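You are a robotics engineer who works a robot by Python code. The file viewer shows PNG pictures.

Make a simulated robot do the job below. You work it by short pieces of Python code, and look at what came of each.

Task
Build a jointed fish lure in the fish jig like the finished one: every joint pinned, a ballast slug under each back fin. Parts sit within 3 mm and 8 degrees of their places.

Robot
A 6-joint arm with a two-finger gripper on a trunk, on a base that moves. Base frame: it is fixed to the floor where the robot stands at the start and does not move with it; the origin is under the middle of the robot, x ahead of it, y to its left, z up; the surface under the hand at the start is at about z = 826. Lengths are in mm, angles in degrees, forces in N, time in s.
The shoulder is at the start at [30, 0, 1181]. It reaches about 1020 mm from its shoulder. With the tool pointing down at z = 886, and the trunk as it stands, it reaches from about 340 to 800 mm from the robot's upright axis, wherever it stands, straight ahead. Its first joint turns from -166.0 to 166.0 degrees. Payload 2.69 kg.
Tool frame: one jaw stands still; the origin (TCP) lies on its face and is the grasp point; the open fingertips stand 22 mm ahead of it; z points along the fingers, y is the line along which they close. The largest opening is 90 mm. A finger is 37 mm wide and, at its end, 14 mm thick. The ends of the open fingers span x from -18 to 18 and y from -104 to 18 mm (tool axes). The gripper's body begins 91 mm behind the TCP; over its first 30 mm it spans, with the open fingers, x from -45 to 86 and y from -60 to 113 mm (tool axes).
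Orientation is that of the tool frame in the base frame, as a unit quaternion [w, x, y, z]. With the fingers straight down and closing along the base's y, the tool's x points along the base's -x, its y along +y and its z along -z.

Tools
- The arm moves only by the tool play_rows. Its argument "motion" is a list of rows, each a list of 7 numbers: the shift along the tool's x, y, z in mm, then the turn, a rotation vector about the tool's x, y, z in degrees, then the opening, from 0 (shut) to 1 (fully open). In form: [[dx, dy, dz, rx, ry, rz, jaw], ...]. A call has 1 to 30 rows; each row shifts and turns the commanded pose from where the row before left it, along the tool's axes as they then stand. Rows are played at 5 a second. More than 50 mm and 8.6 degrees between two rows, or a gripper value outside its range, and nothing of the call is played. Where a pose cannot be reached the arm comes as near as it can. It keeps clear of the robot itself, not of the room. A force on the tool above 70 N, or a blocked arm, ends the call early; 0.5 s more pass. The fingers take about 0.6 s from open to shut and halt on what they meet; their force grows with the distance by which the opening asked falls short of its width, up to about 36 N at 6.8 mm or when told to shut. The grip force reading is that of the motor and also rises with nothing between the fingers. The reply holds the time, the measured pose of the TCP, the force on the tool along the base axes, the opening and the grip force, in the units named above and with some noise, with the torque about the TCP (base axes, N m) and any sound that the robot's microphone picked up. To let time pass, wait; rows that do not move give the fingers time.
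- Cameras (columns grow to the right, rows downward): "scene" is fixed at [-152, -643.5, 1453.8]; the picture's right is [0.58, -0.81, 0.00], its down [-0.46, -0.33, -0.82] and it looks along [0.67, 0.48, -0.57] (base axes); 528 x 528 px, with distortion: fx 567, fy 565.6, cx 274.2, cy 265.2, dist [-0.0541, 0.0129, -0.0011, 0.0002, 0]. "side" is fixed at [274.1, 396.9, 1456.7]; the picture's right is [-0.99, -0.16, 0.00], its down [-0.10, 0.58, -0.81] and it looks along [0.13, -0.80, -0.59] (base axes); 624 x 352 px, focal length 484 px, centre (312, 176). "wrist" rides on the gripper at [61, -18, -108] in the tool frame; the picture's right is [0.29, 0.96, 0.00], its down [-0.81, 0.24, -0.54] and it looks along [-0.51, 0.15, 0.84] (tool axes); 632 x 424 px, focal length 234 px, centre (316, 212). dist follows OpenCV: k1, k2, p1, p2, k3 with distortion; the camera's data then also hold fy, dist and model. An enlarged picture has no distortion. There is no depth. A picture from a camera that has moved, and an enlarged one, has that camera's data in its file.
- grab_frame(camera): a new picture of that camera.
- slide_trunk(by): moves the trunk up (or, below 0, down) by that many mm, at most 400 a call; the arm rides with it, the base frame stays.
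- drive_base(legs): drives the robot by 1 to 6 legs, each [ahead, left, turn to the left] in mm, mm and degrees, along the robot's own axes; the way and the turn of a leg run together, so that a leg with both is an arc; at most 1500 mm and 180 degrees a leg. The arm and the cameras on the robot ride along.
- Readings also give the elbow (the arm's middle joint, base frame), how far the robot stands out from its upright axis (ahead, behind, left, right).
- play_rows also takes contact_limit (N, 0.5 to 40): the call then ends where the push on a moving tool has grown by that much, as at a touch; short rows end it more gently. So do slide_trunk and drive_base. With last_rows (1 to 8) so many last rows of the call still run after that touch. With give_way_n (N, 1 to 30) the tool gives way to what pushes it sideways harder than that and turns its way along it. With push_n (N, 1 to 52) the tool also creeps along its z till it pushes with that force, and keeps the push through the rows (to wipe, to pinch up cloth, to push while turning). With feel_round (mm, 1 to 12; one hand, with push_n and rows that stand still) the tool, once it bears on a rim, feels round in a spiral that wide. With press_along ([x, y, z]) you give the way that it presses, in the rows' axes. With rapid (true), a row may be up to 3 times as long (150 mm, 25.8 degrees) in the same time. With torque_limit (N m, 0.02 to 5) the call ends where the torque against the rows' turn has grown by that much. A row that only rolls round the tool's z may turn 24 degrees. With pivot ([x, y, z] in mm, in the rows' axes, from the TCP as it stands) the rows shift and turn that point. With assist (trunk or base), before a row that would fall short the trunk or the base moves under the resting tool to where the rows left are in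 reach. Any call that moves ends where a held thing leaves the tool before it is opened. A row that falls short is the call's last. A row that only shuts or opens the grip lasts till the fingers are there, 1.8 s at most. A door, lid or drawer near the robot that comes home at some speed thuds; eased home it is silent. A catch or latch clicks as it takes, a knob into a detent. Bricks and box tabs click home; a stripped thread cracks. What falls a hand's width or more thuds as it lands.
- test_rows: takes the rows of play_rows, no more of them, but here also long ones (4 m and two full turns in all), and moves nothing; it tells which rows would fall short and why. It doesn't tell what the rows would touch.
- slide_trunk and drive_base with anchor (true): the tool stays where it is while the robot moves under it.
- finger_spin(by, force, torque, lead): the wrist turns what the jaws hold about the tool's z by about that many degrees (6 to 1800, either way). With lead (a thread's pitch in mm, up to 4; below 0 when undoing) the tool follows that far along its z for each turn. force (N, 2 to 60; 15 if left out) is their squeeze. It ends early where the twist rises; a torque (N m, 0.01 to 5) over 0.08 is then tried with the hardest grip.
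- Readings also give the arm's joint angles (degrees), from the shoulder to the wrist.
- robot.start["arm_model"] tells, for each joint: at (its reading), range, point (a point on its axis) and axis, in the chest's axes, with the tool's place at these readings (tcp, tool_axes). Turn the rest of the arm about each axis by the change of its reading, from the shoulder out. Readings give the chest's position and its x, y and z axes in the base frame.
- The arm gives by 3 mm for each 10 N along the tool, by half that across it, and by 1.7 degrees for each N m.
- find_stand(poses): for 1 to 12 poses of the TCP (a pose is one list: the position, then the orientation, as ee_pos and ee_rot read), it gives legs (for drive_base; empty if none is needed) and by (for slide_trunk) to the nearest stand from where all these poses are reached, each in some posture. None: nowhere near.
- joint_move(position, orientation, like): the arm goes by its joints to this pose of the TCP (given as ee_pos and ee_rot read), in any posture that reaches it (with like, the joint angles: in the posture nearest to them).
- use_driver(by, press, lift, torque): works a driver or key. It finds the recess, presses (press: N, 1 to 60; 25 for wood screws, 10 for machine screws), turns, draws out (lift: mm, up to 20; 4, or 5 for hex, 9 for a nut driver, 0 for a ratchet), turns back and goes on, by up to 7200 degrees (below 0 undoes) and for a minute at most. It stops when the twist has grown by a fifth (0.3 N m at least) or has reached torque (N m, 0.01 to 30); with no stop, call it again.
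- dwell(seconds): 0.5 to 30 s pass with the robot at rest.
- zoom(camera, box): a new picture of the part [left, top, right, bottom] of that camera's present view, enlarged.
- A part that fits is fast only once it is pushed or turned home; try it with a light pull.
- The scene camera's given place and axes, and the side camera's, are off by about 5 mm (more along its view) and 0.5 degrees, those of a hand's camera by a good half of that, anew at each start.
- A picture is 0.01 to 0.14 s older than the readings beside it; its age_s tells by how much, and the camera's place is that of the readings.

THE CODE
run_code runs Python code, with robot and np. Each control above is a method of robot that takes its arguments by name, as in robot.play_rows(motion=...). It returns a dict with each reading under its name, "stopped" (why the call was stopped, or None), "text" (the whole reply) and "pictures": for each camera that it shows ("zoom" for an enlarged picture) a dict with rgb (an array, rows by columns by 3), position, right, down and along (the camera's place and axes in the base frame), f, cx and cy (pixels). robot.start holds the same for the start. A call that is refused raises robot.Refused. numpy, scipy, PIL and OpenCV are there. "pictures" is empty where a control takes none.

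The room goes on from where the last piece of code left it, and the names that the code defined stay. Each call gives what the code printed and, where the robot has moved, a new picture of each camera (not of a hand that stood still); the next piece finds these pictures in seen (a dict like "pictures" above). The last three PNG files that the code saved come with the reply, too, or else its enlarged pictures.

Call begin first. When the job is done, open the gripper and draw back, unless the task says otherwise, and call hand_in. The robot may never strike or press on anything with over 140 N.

Request:
begin()

```text
The code runs in /workdir/runs/start0.
time_s: 0.0
ee_pos: [472.7, -242.8, 1099.0]
ee_rot: [0.0, 0.0, 1.0, 0.001]
contact_force: [0.1, 0.2, -0.1]
wrist_torque: [-0.01, 0.01, 0.0]
gripper_width: 89.9
grip_force: 0.1
joint angles: [28.8, 21.6, 0.0, 107.5, 0.0, 50.9, -28.8]
elbow: [193.6, -87.5, 1544.5]
trunk travel left (down, up): [-250.0, 290.0]
robot x, y, heading: [-2.4, -2.3, 0.3]
stands out: [534.0, 270.0, 270.0, 350.0]
chest position: [2.6, -1.2, 1181.3]
chest axes: [[1.0, 0.0, -0.0025], [0.0, 1.0, 0.0012], [0.0025, -0.0012, 1.0]]
at 0 s; pictures: scene, wrist, side
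```

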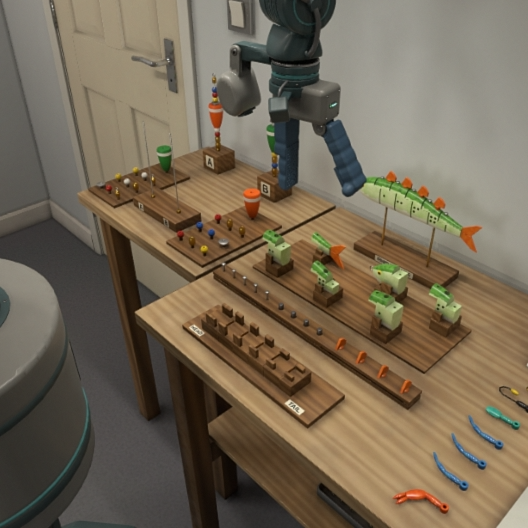

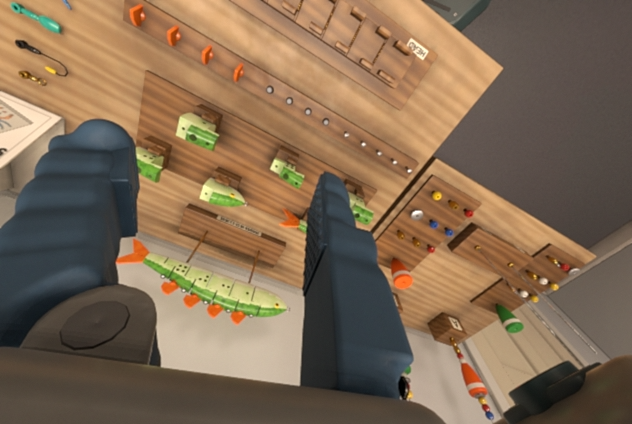

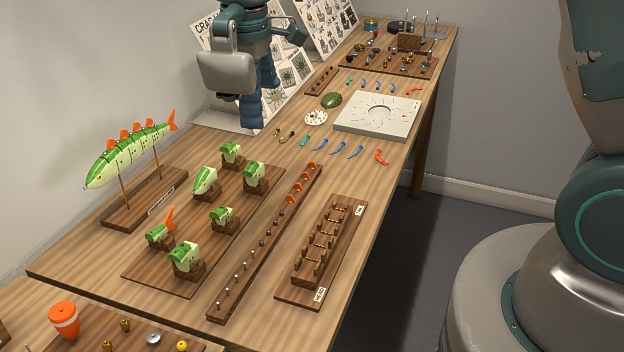

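```python
print(robot.start.keys())
print(robot.start['arm_model'])
for k,v in robot.start['pictures'].items():
    print(k,{a:(b if a!='rgb' else b.shape) for a,b in v.items()})
from PIL import Image
def sv(p,name): Image.fromarray(p['rgb']).save(name)
z1=robot.zoom(camera='scene',box=[350,150,500,300]); sv(z1['pictures']['zoom'],'a.png')
z2=robot.zoom(camera='scene',box=[180,280,350,440]); sv(z2['pictures']['zoom'],'b.png')
z3=robot.zoom(camera='scene',box=[250,210,480,380]); sv(z3['pictures']['zoom'],'c.png')
print({a:(b if a!='rgb' else b.shape) for a,b in z1['pictures']['zoom'].items()})
print(z1['text'])
```

```text
dict_keys(['stopped', 'text', 'time_s', 'ee_pos', 'ee_rot', 'contact_force', 'wrist_torque', 'gripper_width', 'grip_force', 'joint angles', 'elbow', 'trunk travel left (down, up)', 'robot x, y, heading', 'stands out', 'chest position', 'chest axes', 'pictures', 'arm_model'])
{'at': [28.76, 21.56, 0.0, 107.49, 0.04, 50.88, -28.78], 'range': [[-164.0, 164.0], [-84.0, 118.0], [0.0, 0.0], [2.0, 147.0], [-164.0, 164.0], [-115.0, 115.0], [-172.0, 172.0]], 'point': [[27.5, 1.2, -172.4], [27.0, 1.4, 0.7], [66.0, -20.0, 114.0], [189.0, -87.6, 363.9], [292.6, -144.4, 319.5], [466.3, -239.7, 159.6], [466.6, -239.8, 89.6]], 'axis': [[0.0025, -0.0012, -1.0], [0.4811, 0.8767, 0.0002], [0.0, 0.0, 0.0], [0.4811, 0.8767, 0.0002], [0.6824, -0.3744, -0.6279], [0.4815, 0.8765, 0.0007], [0.0038, -0.0013, -1.0]], 'slides': [False, False, False, False, False, False, False], 'tcp': [467.2, -240.0, -78.4], 'tool_axes': [[-1.0, 0.0, -0.0038], [0.0, 1.0, -0.0013], [0.0038, -0.0013, -1.0]]}
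scene {'position': array([-152. , -643.5, 1453.8]), 'right': array([ 0.5821, -0.8131,  0.    ]), 'down': array([-0.4615, -0.3304, -0.8233]), 'along': array([ 0.6694,  0.4793, -0.5676]), 'f': 567.0, 'cx': 274.2, 'cy': 265.2, 'fy': 565.6, 'dist': array([-0.0541,  0.0129, -0.0011,  0.0002,  0.    ]), 'model': 'radial', 'age_s': 0.041, 'rgb': (528, 528, 3)}
wrist {'position': array([ 412.1, -262.1, 1206.2]), 'right': array([-0.2885,  0.9575,  0.0017]), 'down': array([0.8082, 0.2426, 0.5367]), 'along': array([ 0.5134,  0.1562, -0.8438]), 'f': 234.1, 'cx': 316.0, 'cy': 212.0, 'age_s': 0.024, 'rgb': (424, 632, 3)}
side {'position': array([ 274.1,  396.9, 1456.7]), 'right': array([-0.9865, -0.1639,  0.    ]), 'down': array([-0.0963,  0.5796, -0.8092]), 'along': array([ 0.1326, -0.7982, -0.5875]), 'f': 483.6, 'cx': 312.0, 'cy': 176.0, 'age_s': 0.039, 'rgb': (352, 624, 3)}
{'position': array([-152. , -643.5, 1453.8]), 'right': array([ 0.5821, -0.8131,  0.    ]), 'down': array([-0.4615, -0.3304, -0.8233]), 'along': array([ 0.6694,  0.4793, -0.5676]), 'f': 1968.1, 'cx': -263.5, 'cy': 404.9, 'age_s': 0.041, 'rgb': (528, 528, 3)}
3.47 times; it has an f, cx and cy of its own
at 0 s; pictures: a.png, b.png, c.png
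```

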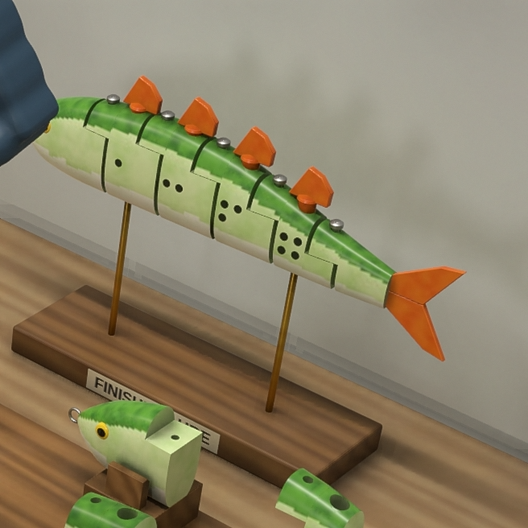

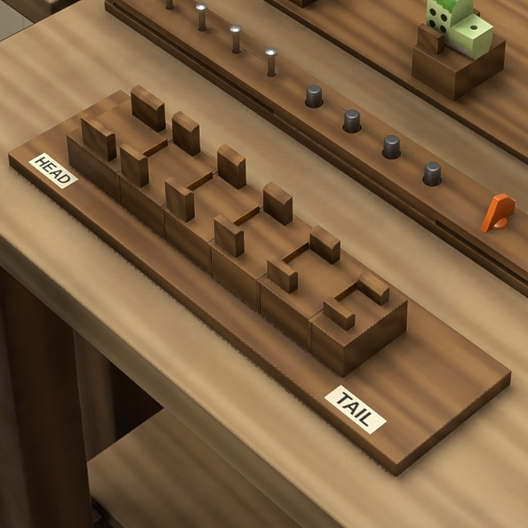

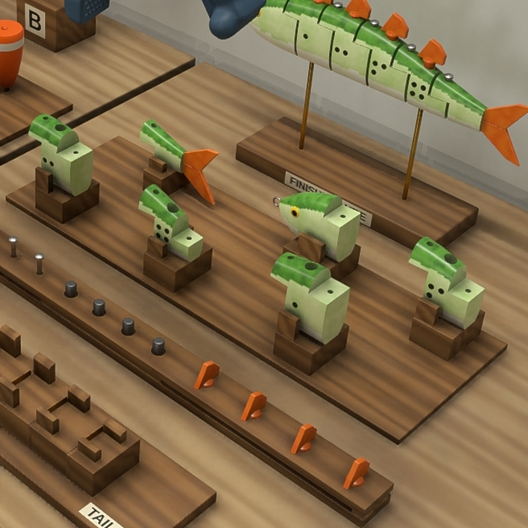

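```python
def zm(cam,box,name=None):
    z=robot.zoom(camera=cam,box=[float(b) for b in box])['pictures']['zoom']
    if name: sv(z,name)
    return z
a=zm('side',[70,100,200,200],'a.png')
b=zm('side',[130,130,290,290],'b.png')
c=zm('side',[260,190,390,310],'c.png')
print(a['rgb'].shape,b['rgb'].shape)
```

```text
(352, 624, 3) (352, 624, 3)
at 0 s; pictures: a.png, b.png, c.png
```

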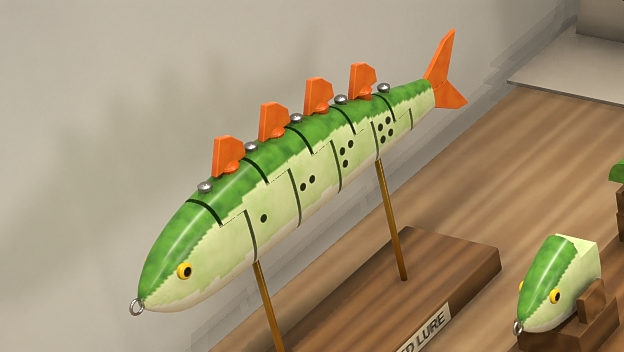

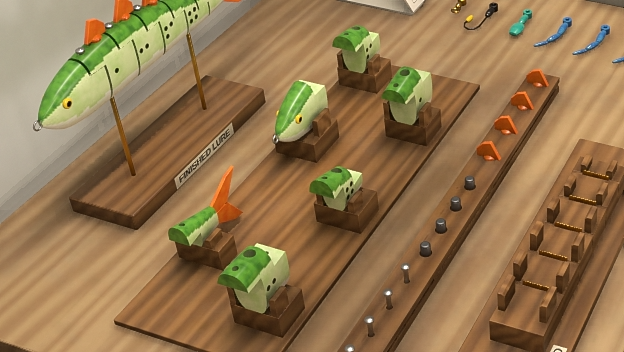

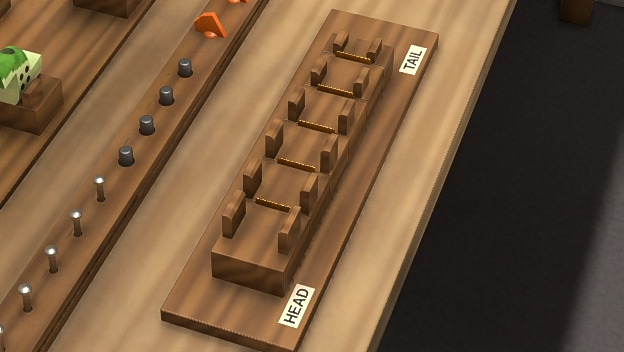

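```python
a=zm('scene',[255,215,350,310],'a.png')
b=zm('scene',[360,250,470,350],'b.png')
c=zm('scene',[210,250,340,350],'c.png')
```

```text
at 0 s; pictures: a.png, b.png, c.png
```

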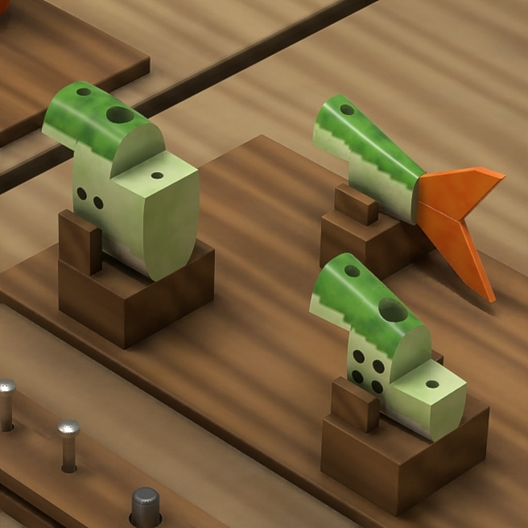

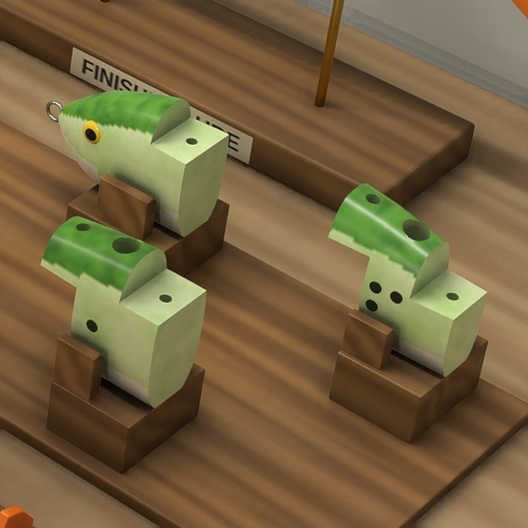

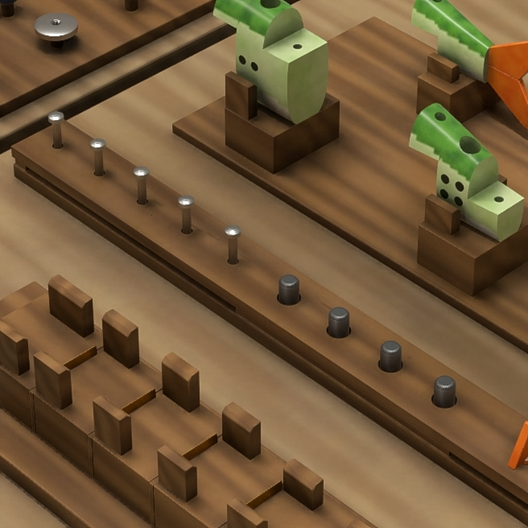

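```python
import cv2, time
from scipy.spatial.transform import Rotation as Rot
np.set_printoptions(precision=2,suppress=True,linewidth=160)
def ray(p,u,v):
    if 'dist' in p:
        K=np.array([[p['f'],0,p['cx']],[0,p.get('fy',p['f']),p['cy']],[0,0,1.]])
        x,y=cv2.undistortPoints(np.array([[[u,v]]],float),K,np.array(p['dist']))[0,0]
    else:
        x=(u-p['cx'])/p['f']; y=(v-p['cy'])/p['f']
    d=p['right']*x+p['down']*y+p['along']
    return np.array(p['position']),d/np.linalg.norm(d)
def proj(p,X):
    X=np.atleast_2d(X)-p['position']
    c=np.stack([X@p['right'],X@p['down'],X@p['along']],1)
    if 'dist' in p:
        K=np.array([[p['f'],0,p['cx']],[0,p.get('fy',p['f']),p['cy']],[0,0,1.]])
        return cv2.projectPoints(c,np.zeros(3),np.zeros(3),K,np.array(p['dist']))[0][:,0]
    return np.stack([p['cx']+p['f']*c[:,0]/c[:,2],p['cy']+p['f']*c[:,1]/c[:,2]],1)
def tri(rs):
    A=np.zeros((3,3));b=np.zeros(3)
    for o,d in rs:
        M=np.eye(3)-np.outer(d,d);A+=M;b+=M@o
    X=np.linalg.solve(A,b)
    return X,[round(float(np.linalg.norm(np.cross(X-o,d))),2) for o,d in rs]
def onz(p,u,v,z):
    o,d=ray(p,u,v); return o+d*(z-o[2])/d[2]
sc_a,sc_b,sc_c=a,b,c
sd_b=zm('side',[130,130,290,290]); sd_c=zm('side',[260,190,390,310]); sd_a=zm('side',[70,100,200,200])
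sc_j=zm('scene',[180,280,350,440]); sc_f=zm('scene',[350,150,500,300]); sc_p=zm('scene',[250,210,480,380])
def T(n,*obs): 
    X,e=tri([ray(*o) for o in obs]); print(n,X,e); return X
T('pin5',(sc_c,233,232),(sd_c,99,181))
T('pin4',(sc_c,185,202),(sd_c,76,215))
T('pin2',(sc_c,98,143),(sd_c,25,290))
T('slug1',(sc_c,289,281),(sd_c,125,150))
T('slug4',(sc_c,444,382),(sd_c,184,62))
T('jig corner head/near',(sc_j,9,156),(sd_c,297,352))
T('jig corner head/far',(sc_j,122,91),(sd_c,161,311))
T('jig corner tail/far',(sc_j,511,373),(sd_c,333,10))
T('jig corner tail/near',(sc_j,397,466),(sd_c,438,32))
T('seg2 big',(sc_a,119,115),(sd_b,251,253))
T('seg2 small',(sc_a,84,92),(sd_b,236,267))
T('seg1 big',(sc_b,126,245),(sd_b,404,73))
T('head ring',(sc_b,54,110),(sd_b,276,141))
for i,(p,q) in enumerate([((113,98),(205,187)),((168,114),(251,144)),((223,142),(296,118)),((280,179),(341,99)),((337,224),(384,87))]):
    T('fin pin%d'%i,(sc_f,*p),(sd_a,*q))
T('fin ring',(sc_f,5,150),(sd_a,136,307))
```

```text
pin5 [ 475.08 -179.33  858.45] [0.68, 0.68]
pin4 [ 480.44 -149.93  858.81] [0.27, 0.27]
pin2 [492.53 -91.51 859.16] [0.46, 0.46]
slug1 [ 468.24 -213.52  852.24] [0.48, 0.48]
slug4 [ 450.57 -300.56  852.82] [0.75, 0.75]
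jig corner head/near [344.75 -97.15 831.65] [1.64, 1.64]
jig corner head/far [ 423.28 -111.46  832.67] [1.07, 1.07]
jig corner tail/far [ 364.83 -396.88  834.17] [2.16, 2.16]
jig corner tail/near [ 288.78 -383.08  834.48] [1.58, 1.58]
seg2 big [ 574.14 -128.62  906.41] [0.17, 0.17]
seg2 small [ 578.27 -111.58  907.67] [0.58, 0.58]
seg1 big [ 525.74 -375.66  905.98] [0.7, 0.7]
head ring [ 625.41 -300.15  873.07] [1.22, 1.22]
fin pin0 [ 751.02 -246.18  988.89] [0.2, 0.2]
fin pin1 [ 743.55 -281.6   992.86] [0.54, 0.54]
fin pin2 [ 736.93 -315.98  989.07] [0.19, 0.19]
fin pin3 [ 729.89 -351.21  981.3 ] [0.05, 0.05]
fin pin4 [ 722.83 -386.16  969.79] [0.14, 0.14]
fin ring [ 758.55 -185.9   946.86] [10.86, 10.86]
at 0 s; pictures: 014_zoom.png, 015_zoom.png, 016_zoom.png
```

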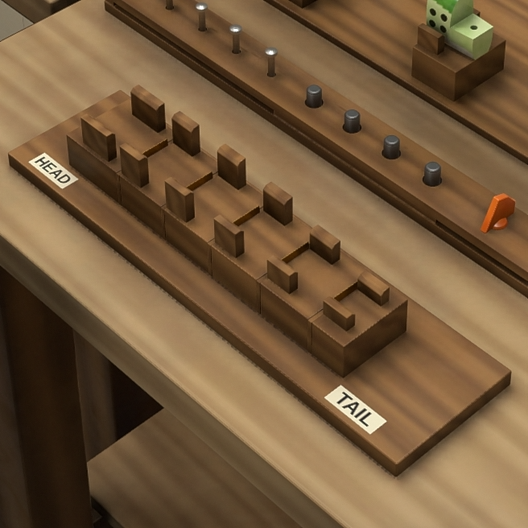

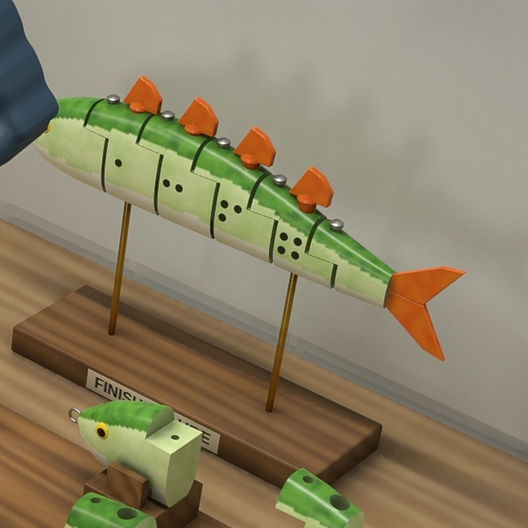

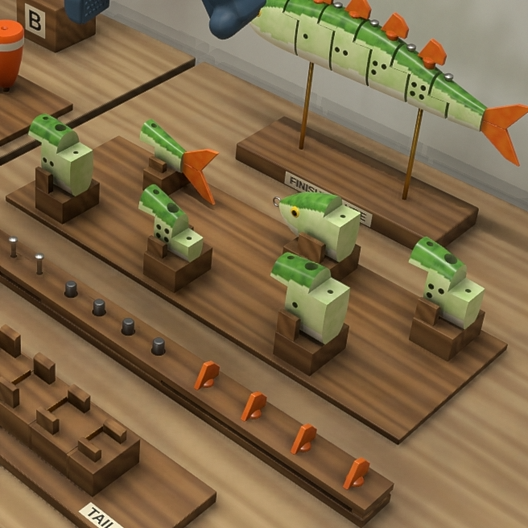

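```python
S={'r':robot.start,'jaw':1.0}
def Rq(q): return Rot.from_quat([q[1],q[2],q[3],q[0]]).as_matrix()
def qR(R):
    q=Rot.from_matrix(R).as_quat(); return [q[3],q[0],q[1],q[2]]
def pose(r=None):
    r=r or S['r']; return np.array(r['ee_pos'],float),Rq(r['ee_rot'])
def upd(r):
    if 'ee_pos' in r: S['r']=r
    return r
def show(r=None):
    r=r or S['r']; p,R=pose(r)
    print('t',r['time_s'],'p',p,'z',np.round(R[:,2],4).tolist(),'yaw_y %.2f'%np.degrees(np.arctan2(R[1,1],R[0,1])),'F',r['contact_force'],'T',r['wrist_torque'],'w',r['gripper_width'],'g',r['grip_force'],'stop',r['stopped'])
def Rdown(yaw_y):
    a=np.radians(yaw_y); y=np.array([np.cos(a),np.sin(a),0]); z=np.array([0,0,-1.]); return np.stack([np.cross(y,z),y,z],1)
def rows_to(p0,R0,p1,R1,jaw,step=25,astep=7):
    rv=Rot.from_matrix(R0.T@R1).as_rotvec()
    n=max(1,int(np.ceil(max(np.linalg.norm(p1-p0)/step,np.degrees(np.linalg.norm(rv))/astep))))
    rows=[];R=R0.copy()
    for i in range(n):
        d=R.T@((p1-p0)/n)
        rows.append([*map(float,d),*map(float,np.degrees(rv/n)),float(jaw)])
        R=R@Rot.from_rotvec(rv/n).as_matrix()
    return rows
def play(rows,**kw):
    r=None
    for i in range(0,len(rows),30):
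        r=upd(robot.play_rows(motion=rows[i:i+30],**kw))
        if r['stopped']: print('STOP',r['stopped']); break
    S['jaw']=rows[-1][6]
    return r
def goto(p,R=None,jaw=None,step=25,**kw):
    p0,R0=pose()
    if R is None: R=R0
    if jaw is None: jaw=S['jaw']
    return play(rows_to(p0,R0,np.array(p,float),R,jaw,step),**kw)
TH=-11.4
U=np.array([-np.sin(np.radians(TH)),np.cos(np.radians(TH)),0]);V=np.array([np.cos(np.radians(TH)),np.sin(np.radians(TH)),0]);Z=np.array([0,0,1.])
RB=Rdown(TH+180)
p0,R0=pose()
rows=rows_to(p0,R0,np.array([450,-240,1060.]),RB,0.5)
print(robot.test_rows(motion=rows)['text'])
r=play(rows); print(r['text'])
for i in range(4):
    r=upd(robot.dwell(seconds=0.5)); show(); print(r['ee_rot'])
```

```text
every row is in reach
time_s: 3.5
ee_pos: [448.2, -238.9, 1060.5]
ee_rot: [-0.001, -0.633, 0.774, -0.002]
contact_force: [0.7, 0.7, 0.1]
wrist_torque: [0.01, 0.0, 0.01]
gripper_width: 44.5
grip_force: 0.0
joint angles: [29.7, 22.1, 0.0, 113.9, -0.2, 43.7, -108.1]
elbow: [195.7, -91.8, 1542.2]
joints allow a turn about the tool's z of: [280.0, -60.0]
trunk travel left (down, up): [-250.0, 290.0]
robot x, y, heading: [-2.4, -2.3, 0.3]
stands out: [514.0, 270.0, 270.0, 327.0]
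chest position: [2.4, -1.1, 1181.3]
chest axes: [[1.0, 0.0, -0.0023], [0.0, 1.0, 0.0011], [0.0023, -0.0011, 1.0]]
t 4.0 p [ 448.4 -239.  1060.4] z [0.001, -0.0044, -1.0] yaw_y 168.55 F [-0.7, 1.1, 0.0] T [0.0, 0.02, -0.01] w 44.5 g 0.1 stop None
[-0.001, -0.633, 0.774, -0.002]
t 4.5 p [ 448.4 -239.1 1060.4] z [0.001, -0.0044, -1.0] yaw_y 168.55 F [-0.4, 0.3, 0.1] T [0.01, 0.0, -0.01] w 44.5 g 0.0 stop None
[-0.001, -0.633, 0.774, -0.002]
t 5.0 p [ 448.4 -239.1 1060.4] z [0.001, -0.0044, -1.0] yaw_y 168.55 F [-0.5, -0.4, -0.1] T [-0.01, 0.02, -0.02] w 44.5 g 0.0 stop None
[-0.001, -0.633, 0.774, -0.002]
t 5.5 p [ 448.4 -239.  1060.4] z [0.001, -0.0044, -1.0] yaw_y 168.55 F [0.3, 0.5, -0.4] T [0.0, 0.04, 0.01] w 44.5 g 0.2 stop None
[-0.001, -0.633, 0.774, -0.002]
at 5 s; pictures: scene, wrist, side
```

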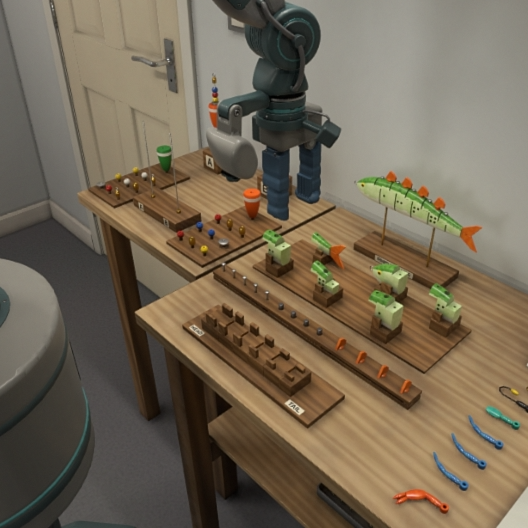

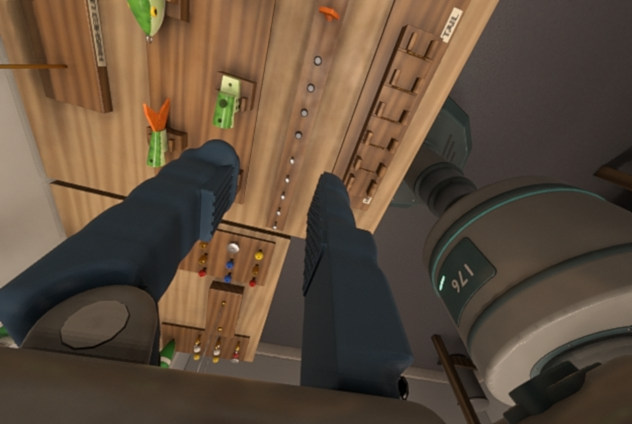

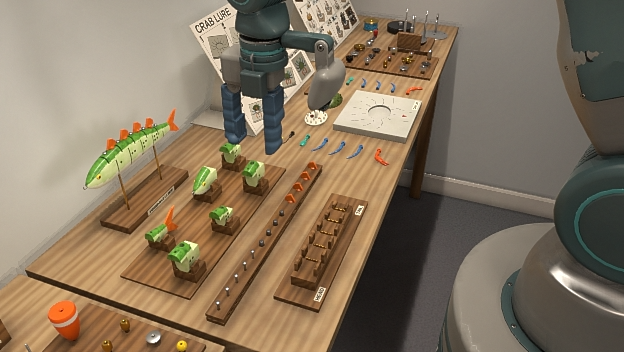

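```python
def jaw(j,n=1,**kw):
    return play([[0,0,0,0,0,0,float(j)]]*n,**kw)
def tool2base(pt,r=None):
    p,R=pose(r); return p+np.atleast_2d(pt)@R.T
ims=[];ims2=[];ims3=[]
G={}
for j in (0.5,0.25,0.0):
    r=jaw(j,3); show()
    z1=zm('side',[200,70,320,170]); z2=zm('scene',[245,135,335,225]); z3=zm('wrist',[170,120,400,300])
    G[j]=(r,z1,z2,z3)
    out=[]
    for z in (z1,z2,z3):
        im=z['rgb'].copy()
        for pt in ([0,0,0],[18,0,22],[-18,0,22],[0,0,22],[18,0,0],[-18,0,0]):
            q=proj(z,tool2base(pt))[0]; cv2.circle(im,(int(q[0]),int(q[1])),2,(255,0,0),-1)
        out.append(im)
    ims.append(out[0][:,130:500]);ims2.append(out[1]);ims3.append(out[2])
Image.fromarray(np.hstack(ims)).save('a.png');Image.fromarray(np.hstack(ims2)).save('b.png');Image.fromarray(np.hstack(ims3)).save('c.png')
```

```text
t 6.1 p [ 448.4 -239.1 1060.4] z [0.001, -0.0044, -1.0] yaw_y 168.55 F [0.7, 0.2, -1.0] T [0.02, 0.01, 0.03] w 44.5 g 0.0 stop None
t 7.1 p [ 448.3 -238.5 1059.9] z [0.0013, -0.0015, -1.0] yaw_y 168.55 F [0.0, 0.7, 0.1] T [-0.01, -0.01, 0.0] w 22.4 g 0.0 stop None
t 8.3 p [ 449.  -238.2 1061.1] z [-0.0003, -0.0028, -1.0] yaw_y 168.55 F [-0.9, -0.4, -0.8] T [-0.01, -0.02, 0.0] w 0.0 g 27.7 stop None
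at 8 s; pictures: scene, wrist, side, a.png, b.png, c.png
```

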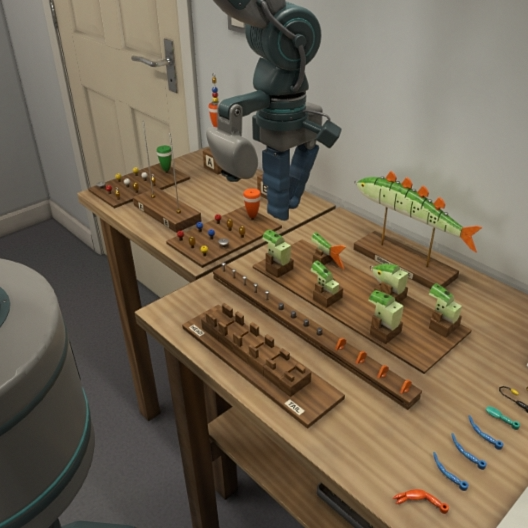

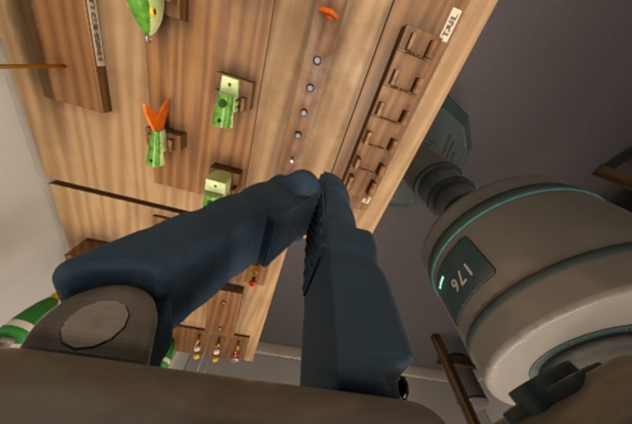

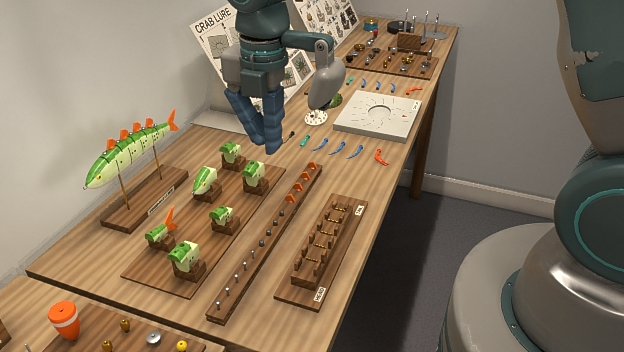

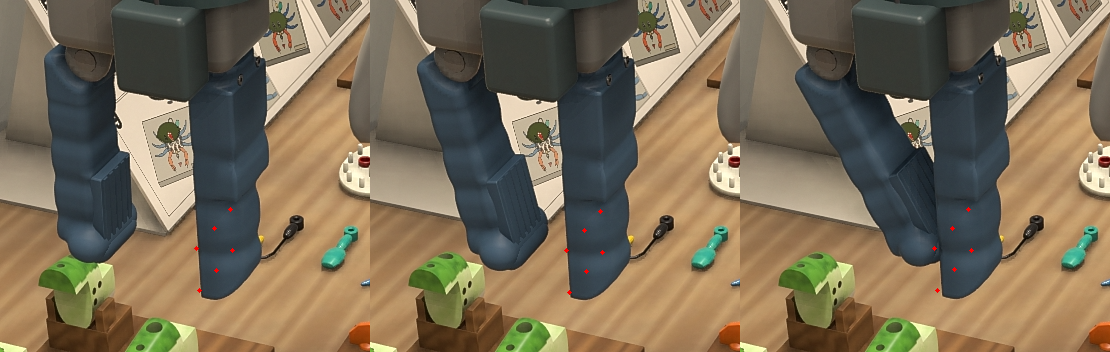

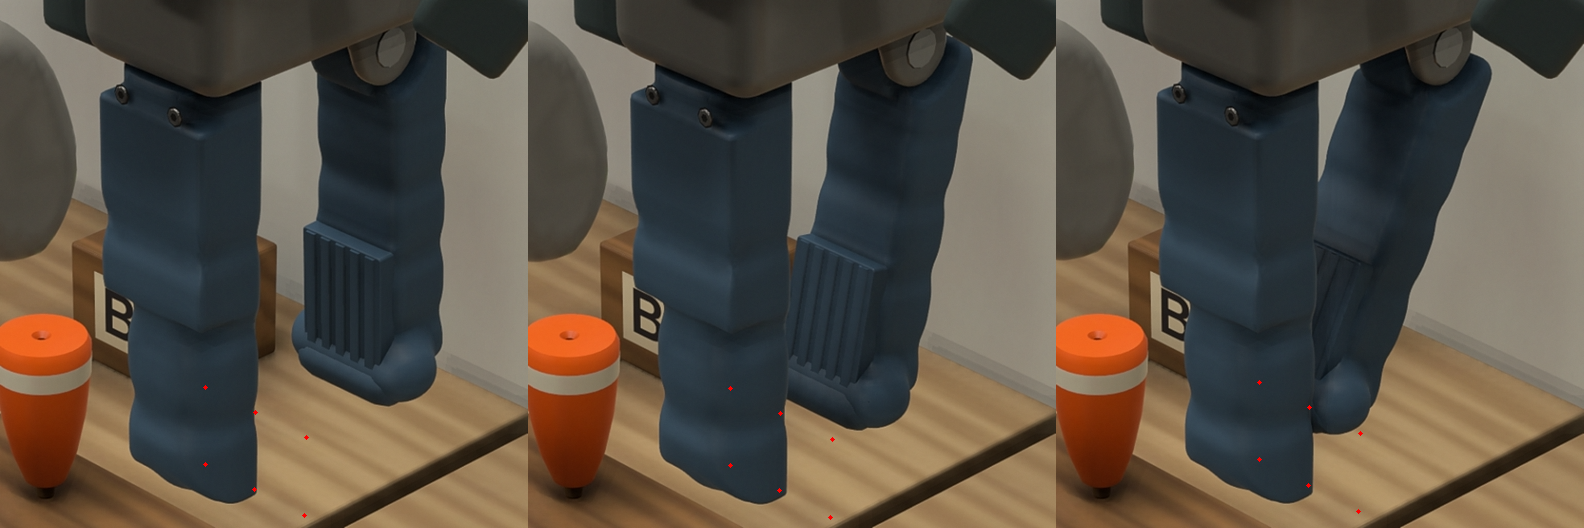

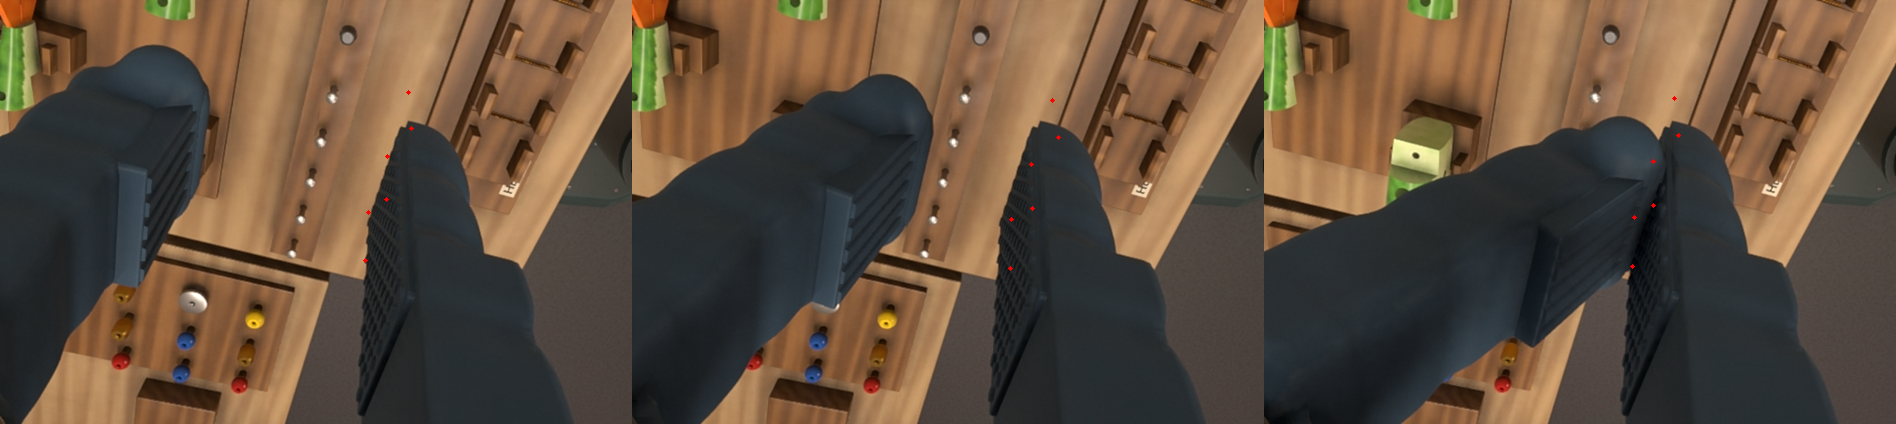

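```python
def camtool(z,r):
    p,R=pose(r)
    return R.T@(z['position']-p), R.T@np.stack([z['right'],z['down'],z['along']],1)
for j in G:
    r,z1,z2,z3=G[j]
    print(j,r['ee_pos'],r['ee_rot'],z3['position'],camtool(z3,r)[0], np.round(camtool(z3,r)[1][:,2],4).tolist(), r['pictures'].keys())
    if 'wrist' in r['pictures']:
        w=r['pictures']['wrist'];print('   ',w['position'],camtool(w,r)[0],np.round(camtool(w,r)[1][:,2],4).tolist())
for i in range(5):
    g=robot.grab_frame(camera='wrist'); w=g['pictures']['wrist']
    print(g.keys(), w['position'],w['along'].tolist(),w['right'].tolist())
    r=upd(robot.dwell(seconds=0.5)); print(r['ee_pos'],r['ee_rot'],r['joint angles'],camtool(w,r)[0])
print(camtool(robot.start['pictures']['wrist'],robot.start))
```

```text
0.5 [448.4, -239.1, 1060.4] [-0.001, -0.633, 0.774, -0.002] [ 453.6 -302.2 1167.8] [  61.25  -17.81 -107.12] [-0.5151, 0.1544, 0.8431] dict_keys([])
0.25 [448.3, -238.5, 1059.9] [0.0, -0.633, 0.774, -0.001] [ 456.8 -302.9 1166.5] [  61.57  -21.28 -106.49] [-0.5118, 0.1542, 0.8452] dict_keys([])
0.0 [449.0, -238.2, 1061.1] [-0.001, -0.633, 0.774, -0.001] [ 455.2 -302.7 1167.9] [  62.29  -18.91 -106.62] [-0.5149, 0.155, 0.8432] dict_keys([])
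dict_keys(['stopped', 'text', 'taken', 'pictures']) [ 455.2 -302.7 1167.9] [-0.05, 0.533, -0.8447] [-0.9958, -0.0913, 0.0014]
[449.0, -238.2, 1061.1] [-0.001, -0.633, 0.774, -0.001] [29.7, 22.1, 0.0, 113.8, -0.1, 43.9, -108.2] [  62.29  -18.91 -106.62]
dict_keys(['stopped', 'text', 'taken', 'pictures']) [ 455.2 -302.7 1167.9] [-0.05, 0.5329, -0.8447] [-0.9958, -0.0913, 0.0014]
[449.0, -238.2, 1061.1] [-0.001, -0.633, 0.774, -0.001] [29.7, 22.1, 0.0, 113.8, -0.1, 43.9, -108.2] [  62.29  -18.91 -106.62]
dict_keys(['stopped', 'text', 'taken', 'pictures']) [ 455.2 -302.7 1167.9] [-0.05, 0.5329, -0.8447] [-0.9958, -0.0913, 0.0014]
[448.9, -238.2, 1061.1] [-0.001, -0.633, 0.774, -0.001] [29.7, 22.1, 0.0, 113.8, -0.1, 43.9, -108.2] [  62.27  -19.   -106.62]
dict_keys(['stopped', 'text', 'taken', 'pictures']) [ 455.2 -302.7 1167.9] [-0.05, 0.5329, -0.8447] [-0.9958, -0.0913, 0.0014]
[448.9, -238.2, 1061.1] [-0.001, -0.633, 0.774, -0.001] [29.7, 22.1, 0.0, 113.8, -0.1, 43.9, -108.2] [  62.27  -19.   -106.62]
dict_keys(['stopped', 'text', 'taken', 'pictures']) [ 455.2 -302.7 1167.9] [-0.05, 0.533, -0.8447] [-0.9958, -0.0913, 0.0014]
[448.9, -238.2, 1061.1] [-0.001, -0.633, 0.774, -0.001] [29.7, 22.1, 0.0, 113.8, -0.1, 43.9, -108.2] [  62.27  -19.   -106.62]
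(array([  60.6 ,  -19.09, -107.24]), array([[ 0.29, -0.81, -0.51],
       [ 0.96,  0.24,  0.15],
       [ 0.  , -0.54,  0.84]]))
at 11 s; pictures: scene, wrist, side
```

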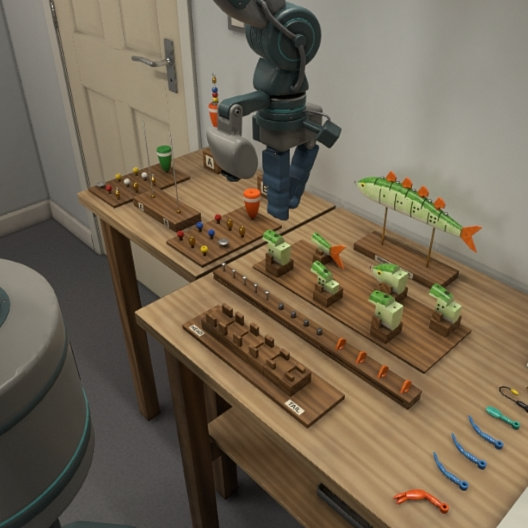

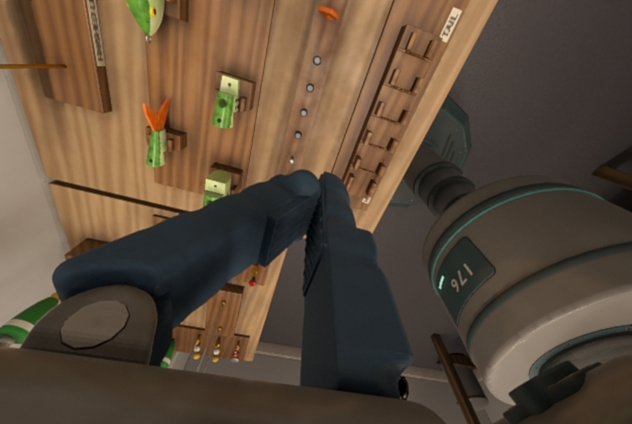

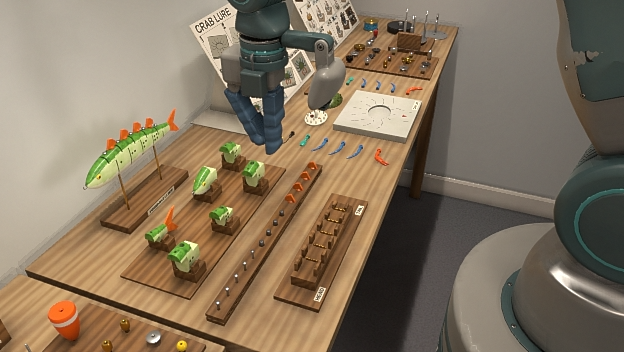

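```python
import os
print(os.cpu_count(), cv2.__version__)
t=time.time()
for box in ([0,0,316,212],[316,0,632,212],[158,0,474,212],[200,50,358,156]):
    z=zm('wrist',box); print(box,z['f'],z['cx'],z['cy'],z['position'],z['rgb'].shape,time.time()-t)
sv(z,'a.png')
```

```text
2 4.12.0
[0, 0, 316, 212] 468.3 632.0 424.0 [ 455.2 -302.7 1167.9] (424, 632, 3) 1.0428073406219482
[316, 0, 632, 212] 468.3 0.0 424.0 [ 455.2 -302.7 1167.9] (424, 632, 3) 1.6703166961669922
[158, 0, 474, 212] 468.3 316.0 424.0 [ 455.2 -302.7 1167.9] (424, 632, 3) 2.290635585784912
[200, 50, 358, 156] 936.6 464.0 648.0 [ 455.2 -302.7 1167.9] (424, 632, 3) 2.844871759414673
at 11 s; pictures: a.png
```

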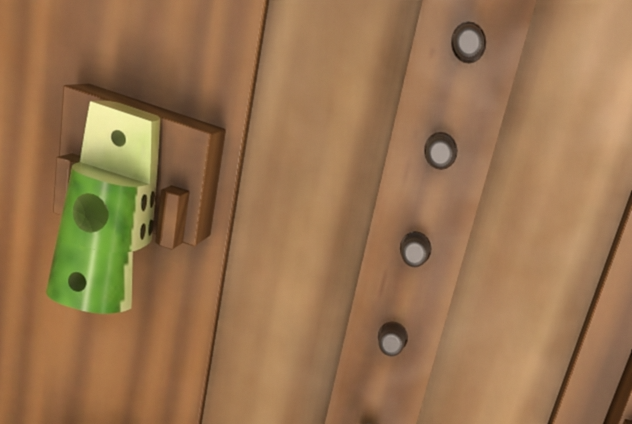

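```python
import pickle
O=np.array([450.,-240.,0])
def L(a,b,z): return O+U*a+V*b+Z*z
def toL(X):
    X=np.asarray(X)-O; return np.stack([X@U,X@V,X@Z],-1)
# own record of the commanded pose
CMD={'p':np.array([448.6,-238.6,1060.5]),'R':RB@Rot.from_rotvec([0,0,0]).as_matrix()}
print(Rot.from_matrix(RB.T@pose()[1]).as_rotvec(degrees=True))
LOG=[]
def mv(p=None,R=None,jaw=None,step=25,settle=2,**kw):
    p=CMD['p'] if p is None else np.array(p,float); R=CMD['R'] if R is None else R
    j=S['jaw'] if jaw is None else jaw
    rows=rows_to(CMD['p'],CMD['R'],p,R,j,step)+[[0,0,0,0,0,0,float(j)]]*settle
    r=play(rows,**kw)
    if r['stopped']:
        CMD['p'],CMD['R']=pose(r)[0],R
    else:
        CMD['p'],CMD['R']=p,R
    pm,Rm=pose(r)
    LOG.append((CMD['p'].copy(),CMD['R'].copy(),pm,Rm,r['stopped']))
    return r
def dev():
    pm,Rm=pose(); d=pm-CMD['p']
    return np.array([d@U,d@V,d[2]]),Rot.from_matrix(CMD['R'].T@Rm).as_rotvec(degrees=True)
def mosaic(k=4,rows=3):
    w,h=632//k,424//k
    tiles=[[zm('wrist',[i*w,j*h,(i+1)*w,(j+1)*h]) for i in range(k)] for j in range(rows)]
    m=dict(tiles[0][0]); m['rgb']=np.vstack([np.hstack([t['rgb'] for t in row]) for row in tiles])
    m['cmd']=(CMD['p'].copy(),CMD['R'].copy()); m['meas']=pose()
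    return m
SV=[]
mv(jaw=1.0)
for (a_,b_) in [(0,0),(-110,0),(-110,-90),(0,-90),(110,-90),(110,10)]:
    r=mv(L(a_,b_,965),RB); print(a_,b_,dev(),r['stopped'],r['chest position'])
    SV.append(mosaic())
Image.fromarray(SV[0]['rgb']).resize((1896,954)).save('a.png');Image.fromarray(SV[3]['rgb']).resize((1896,954)).save('b.png')
```

```text
[0.02 0.16 0.05]
0 0 (array([ 0.94,  0.12, -0.7 ]), array([-0.25, -0.06, -0.04])) None [2.8, -1.4, 1181.3]
-110 0 (array([-0.36, -0.4 ,  0.9 ]), array([-0.25, -0.06, -0.04])) None [2.8, -1.4, 1180.7]
-110 -90 (array([-0.54,  0.18,  0.2 ]), array([-0.16,  0.02, -0.04])) None [2.4, -1.5, 1180.7]
0 -90 (array([-0.14,  1.79,  0.4 ]), array([-0.25, -0.06, -0.04])) None [2.5, -0.9, 1181.0]
110 -90 (array([-1.41,  2.71,  0.2 ]), array([-0.23,  0.1 , -0.04])) None [2.5, -0.4, 1181.0]
110 10 (array([-0.18, -0.62, -1.7 ]), array([-0.25, -0.06, -0.04])) None [3.5, -1.0, 1180.5]
at 22 s; pictures: scene, wrist, side, a.png, b.png
```

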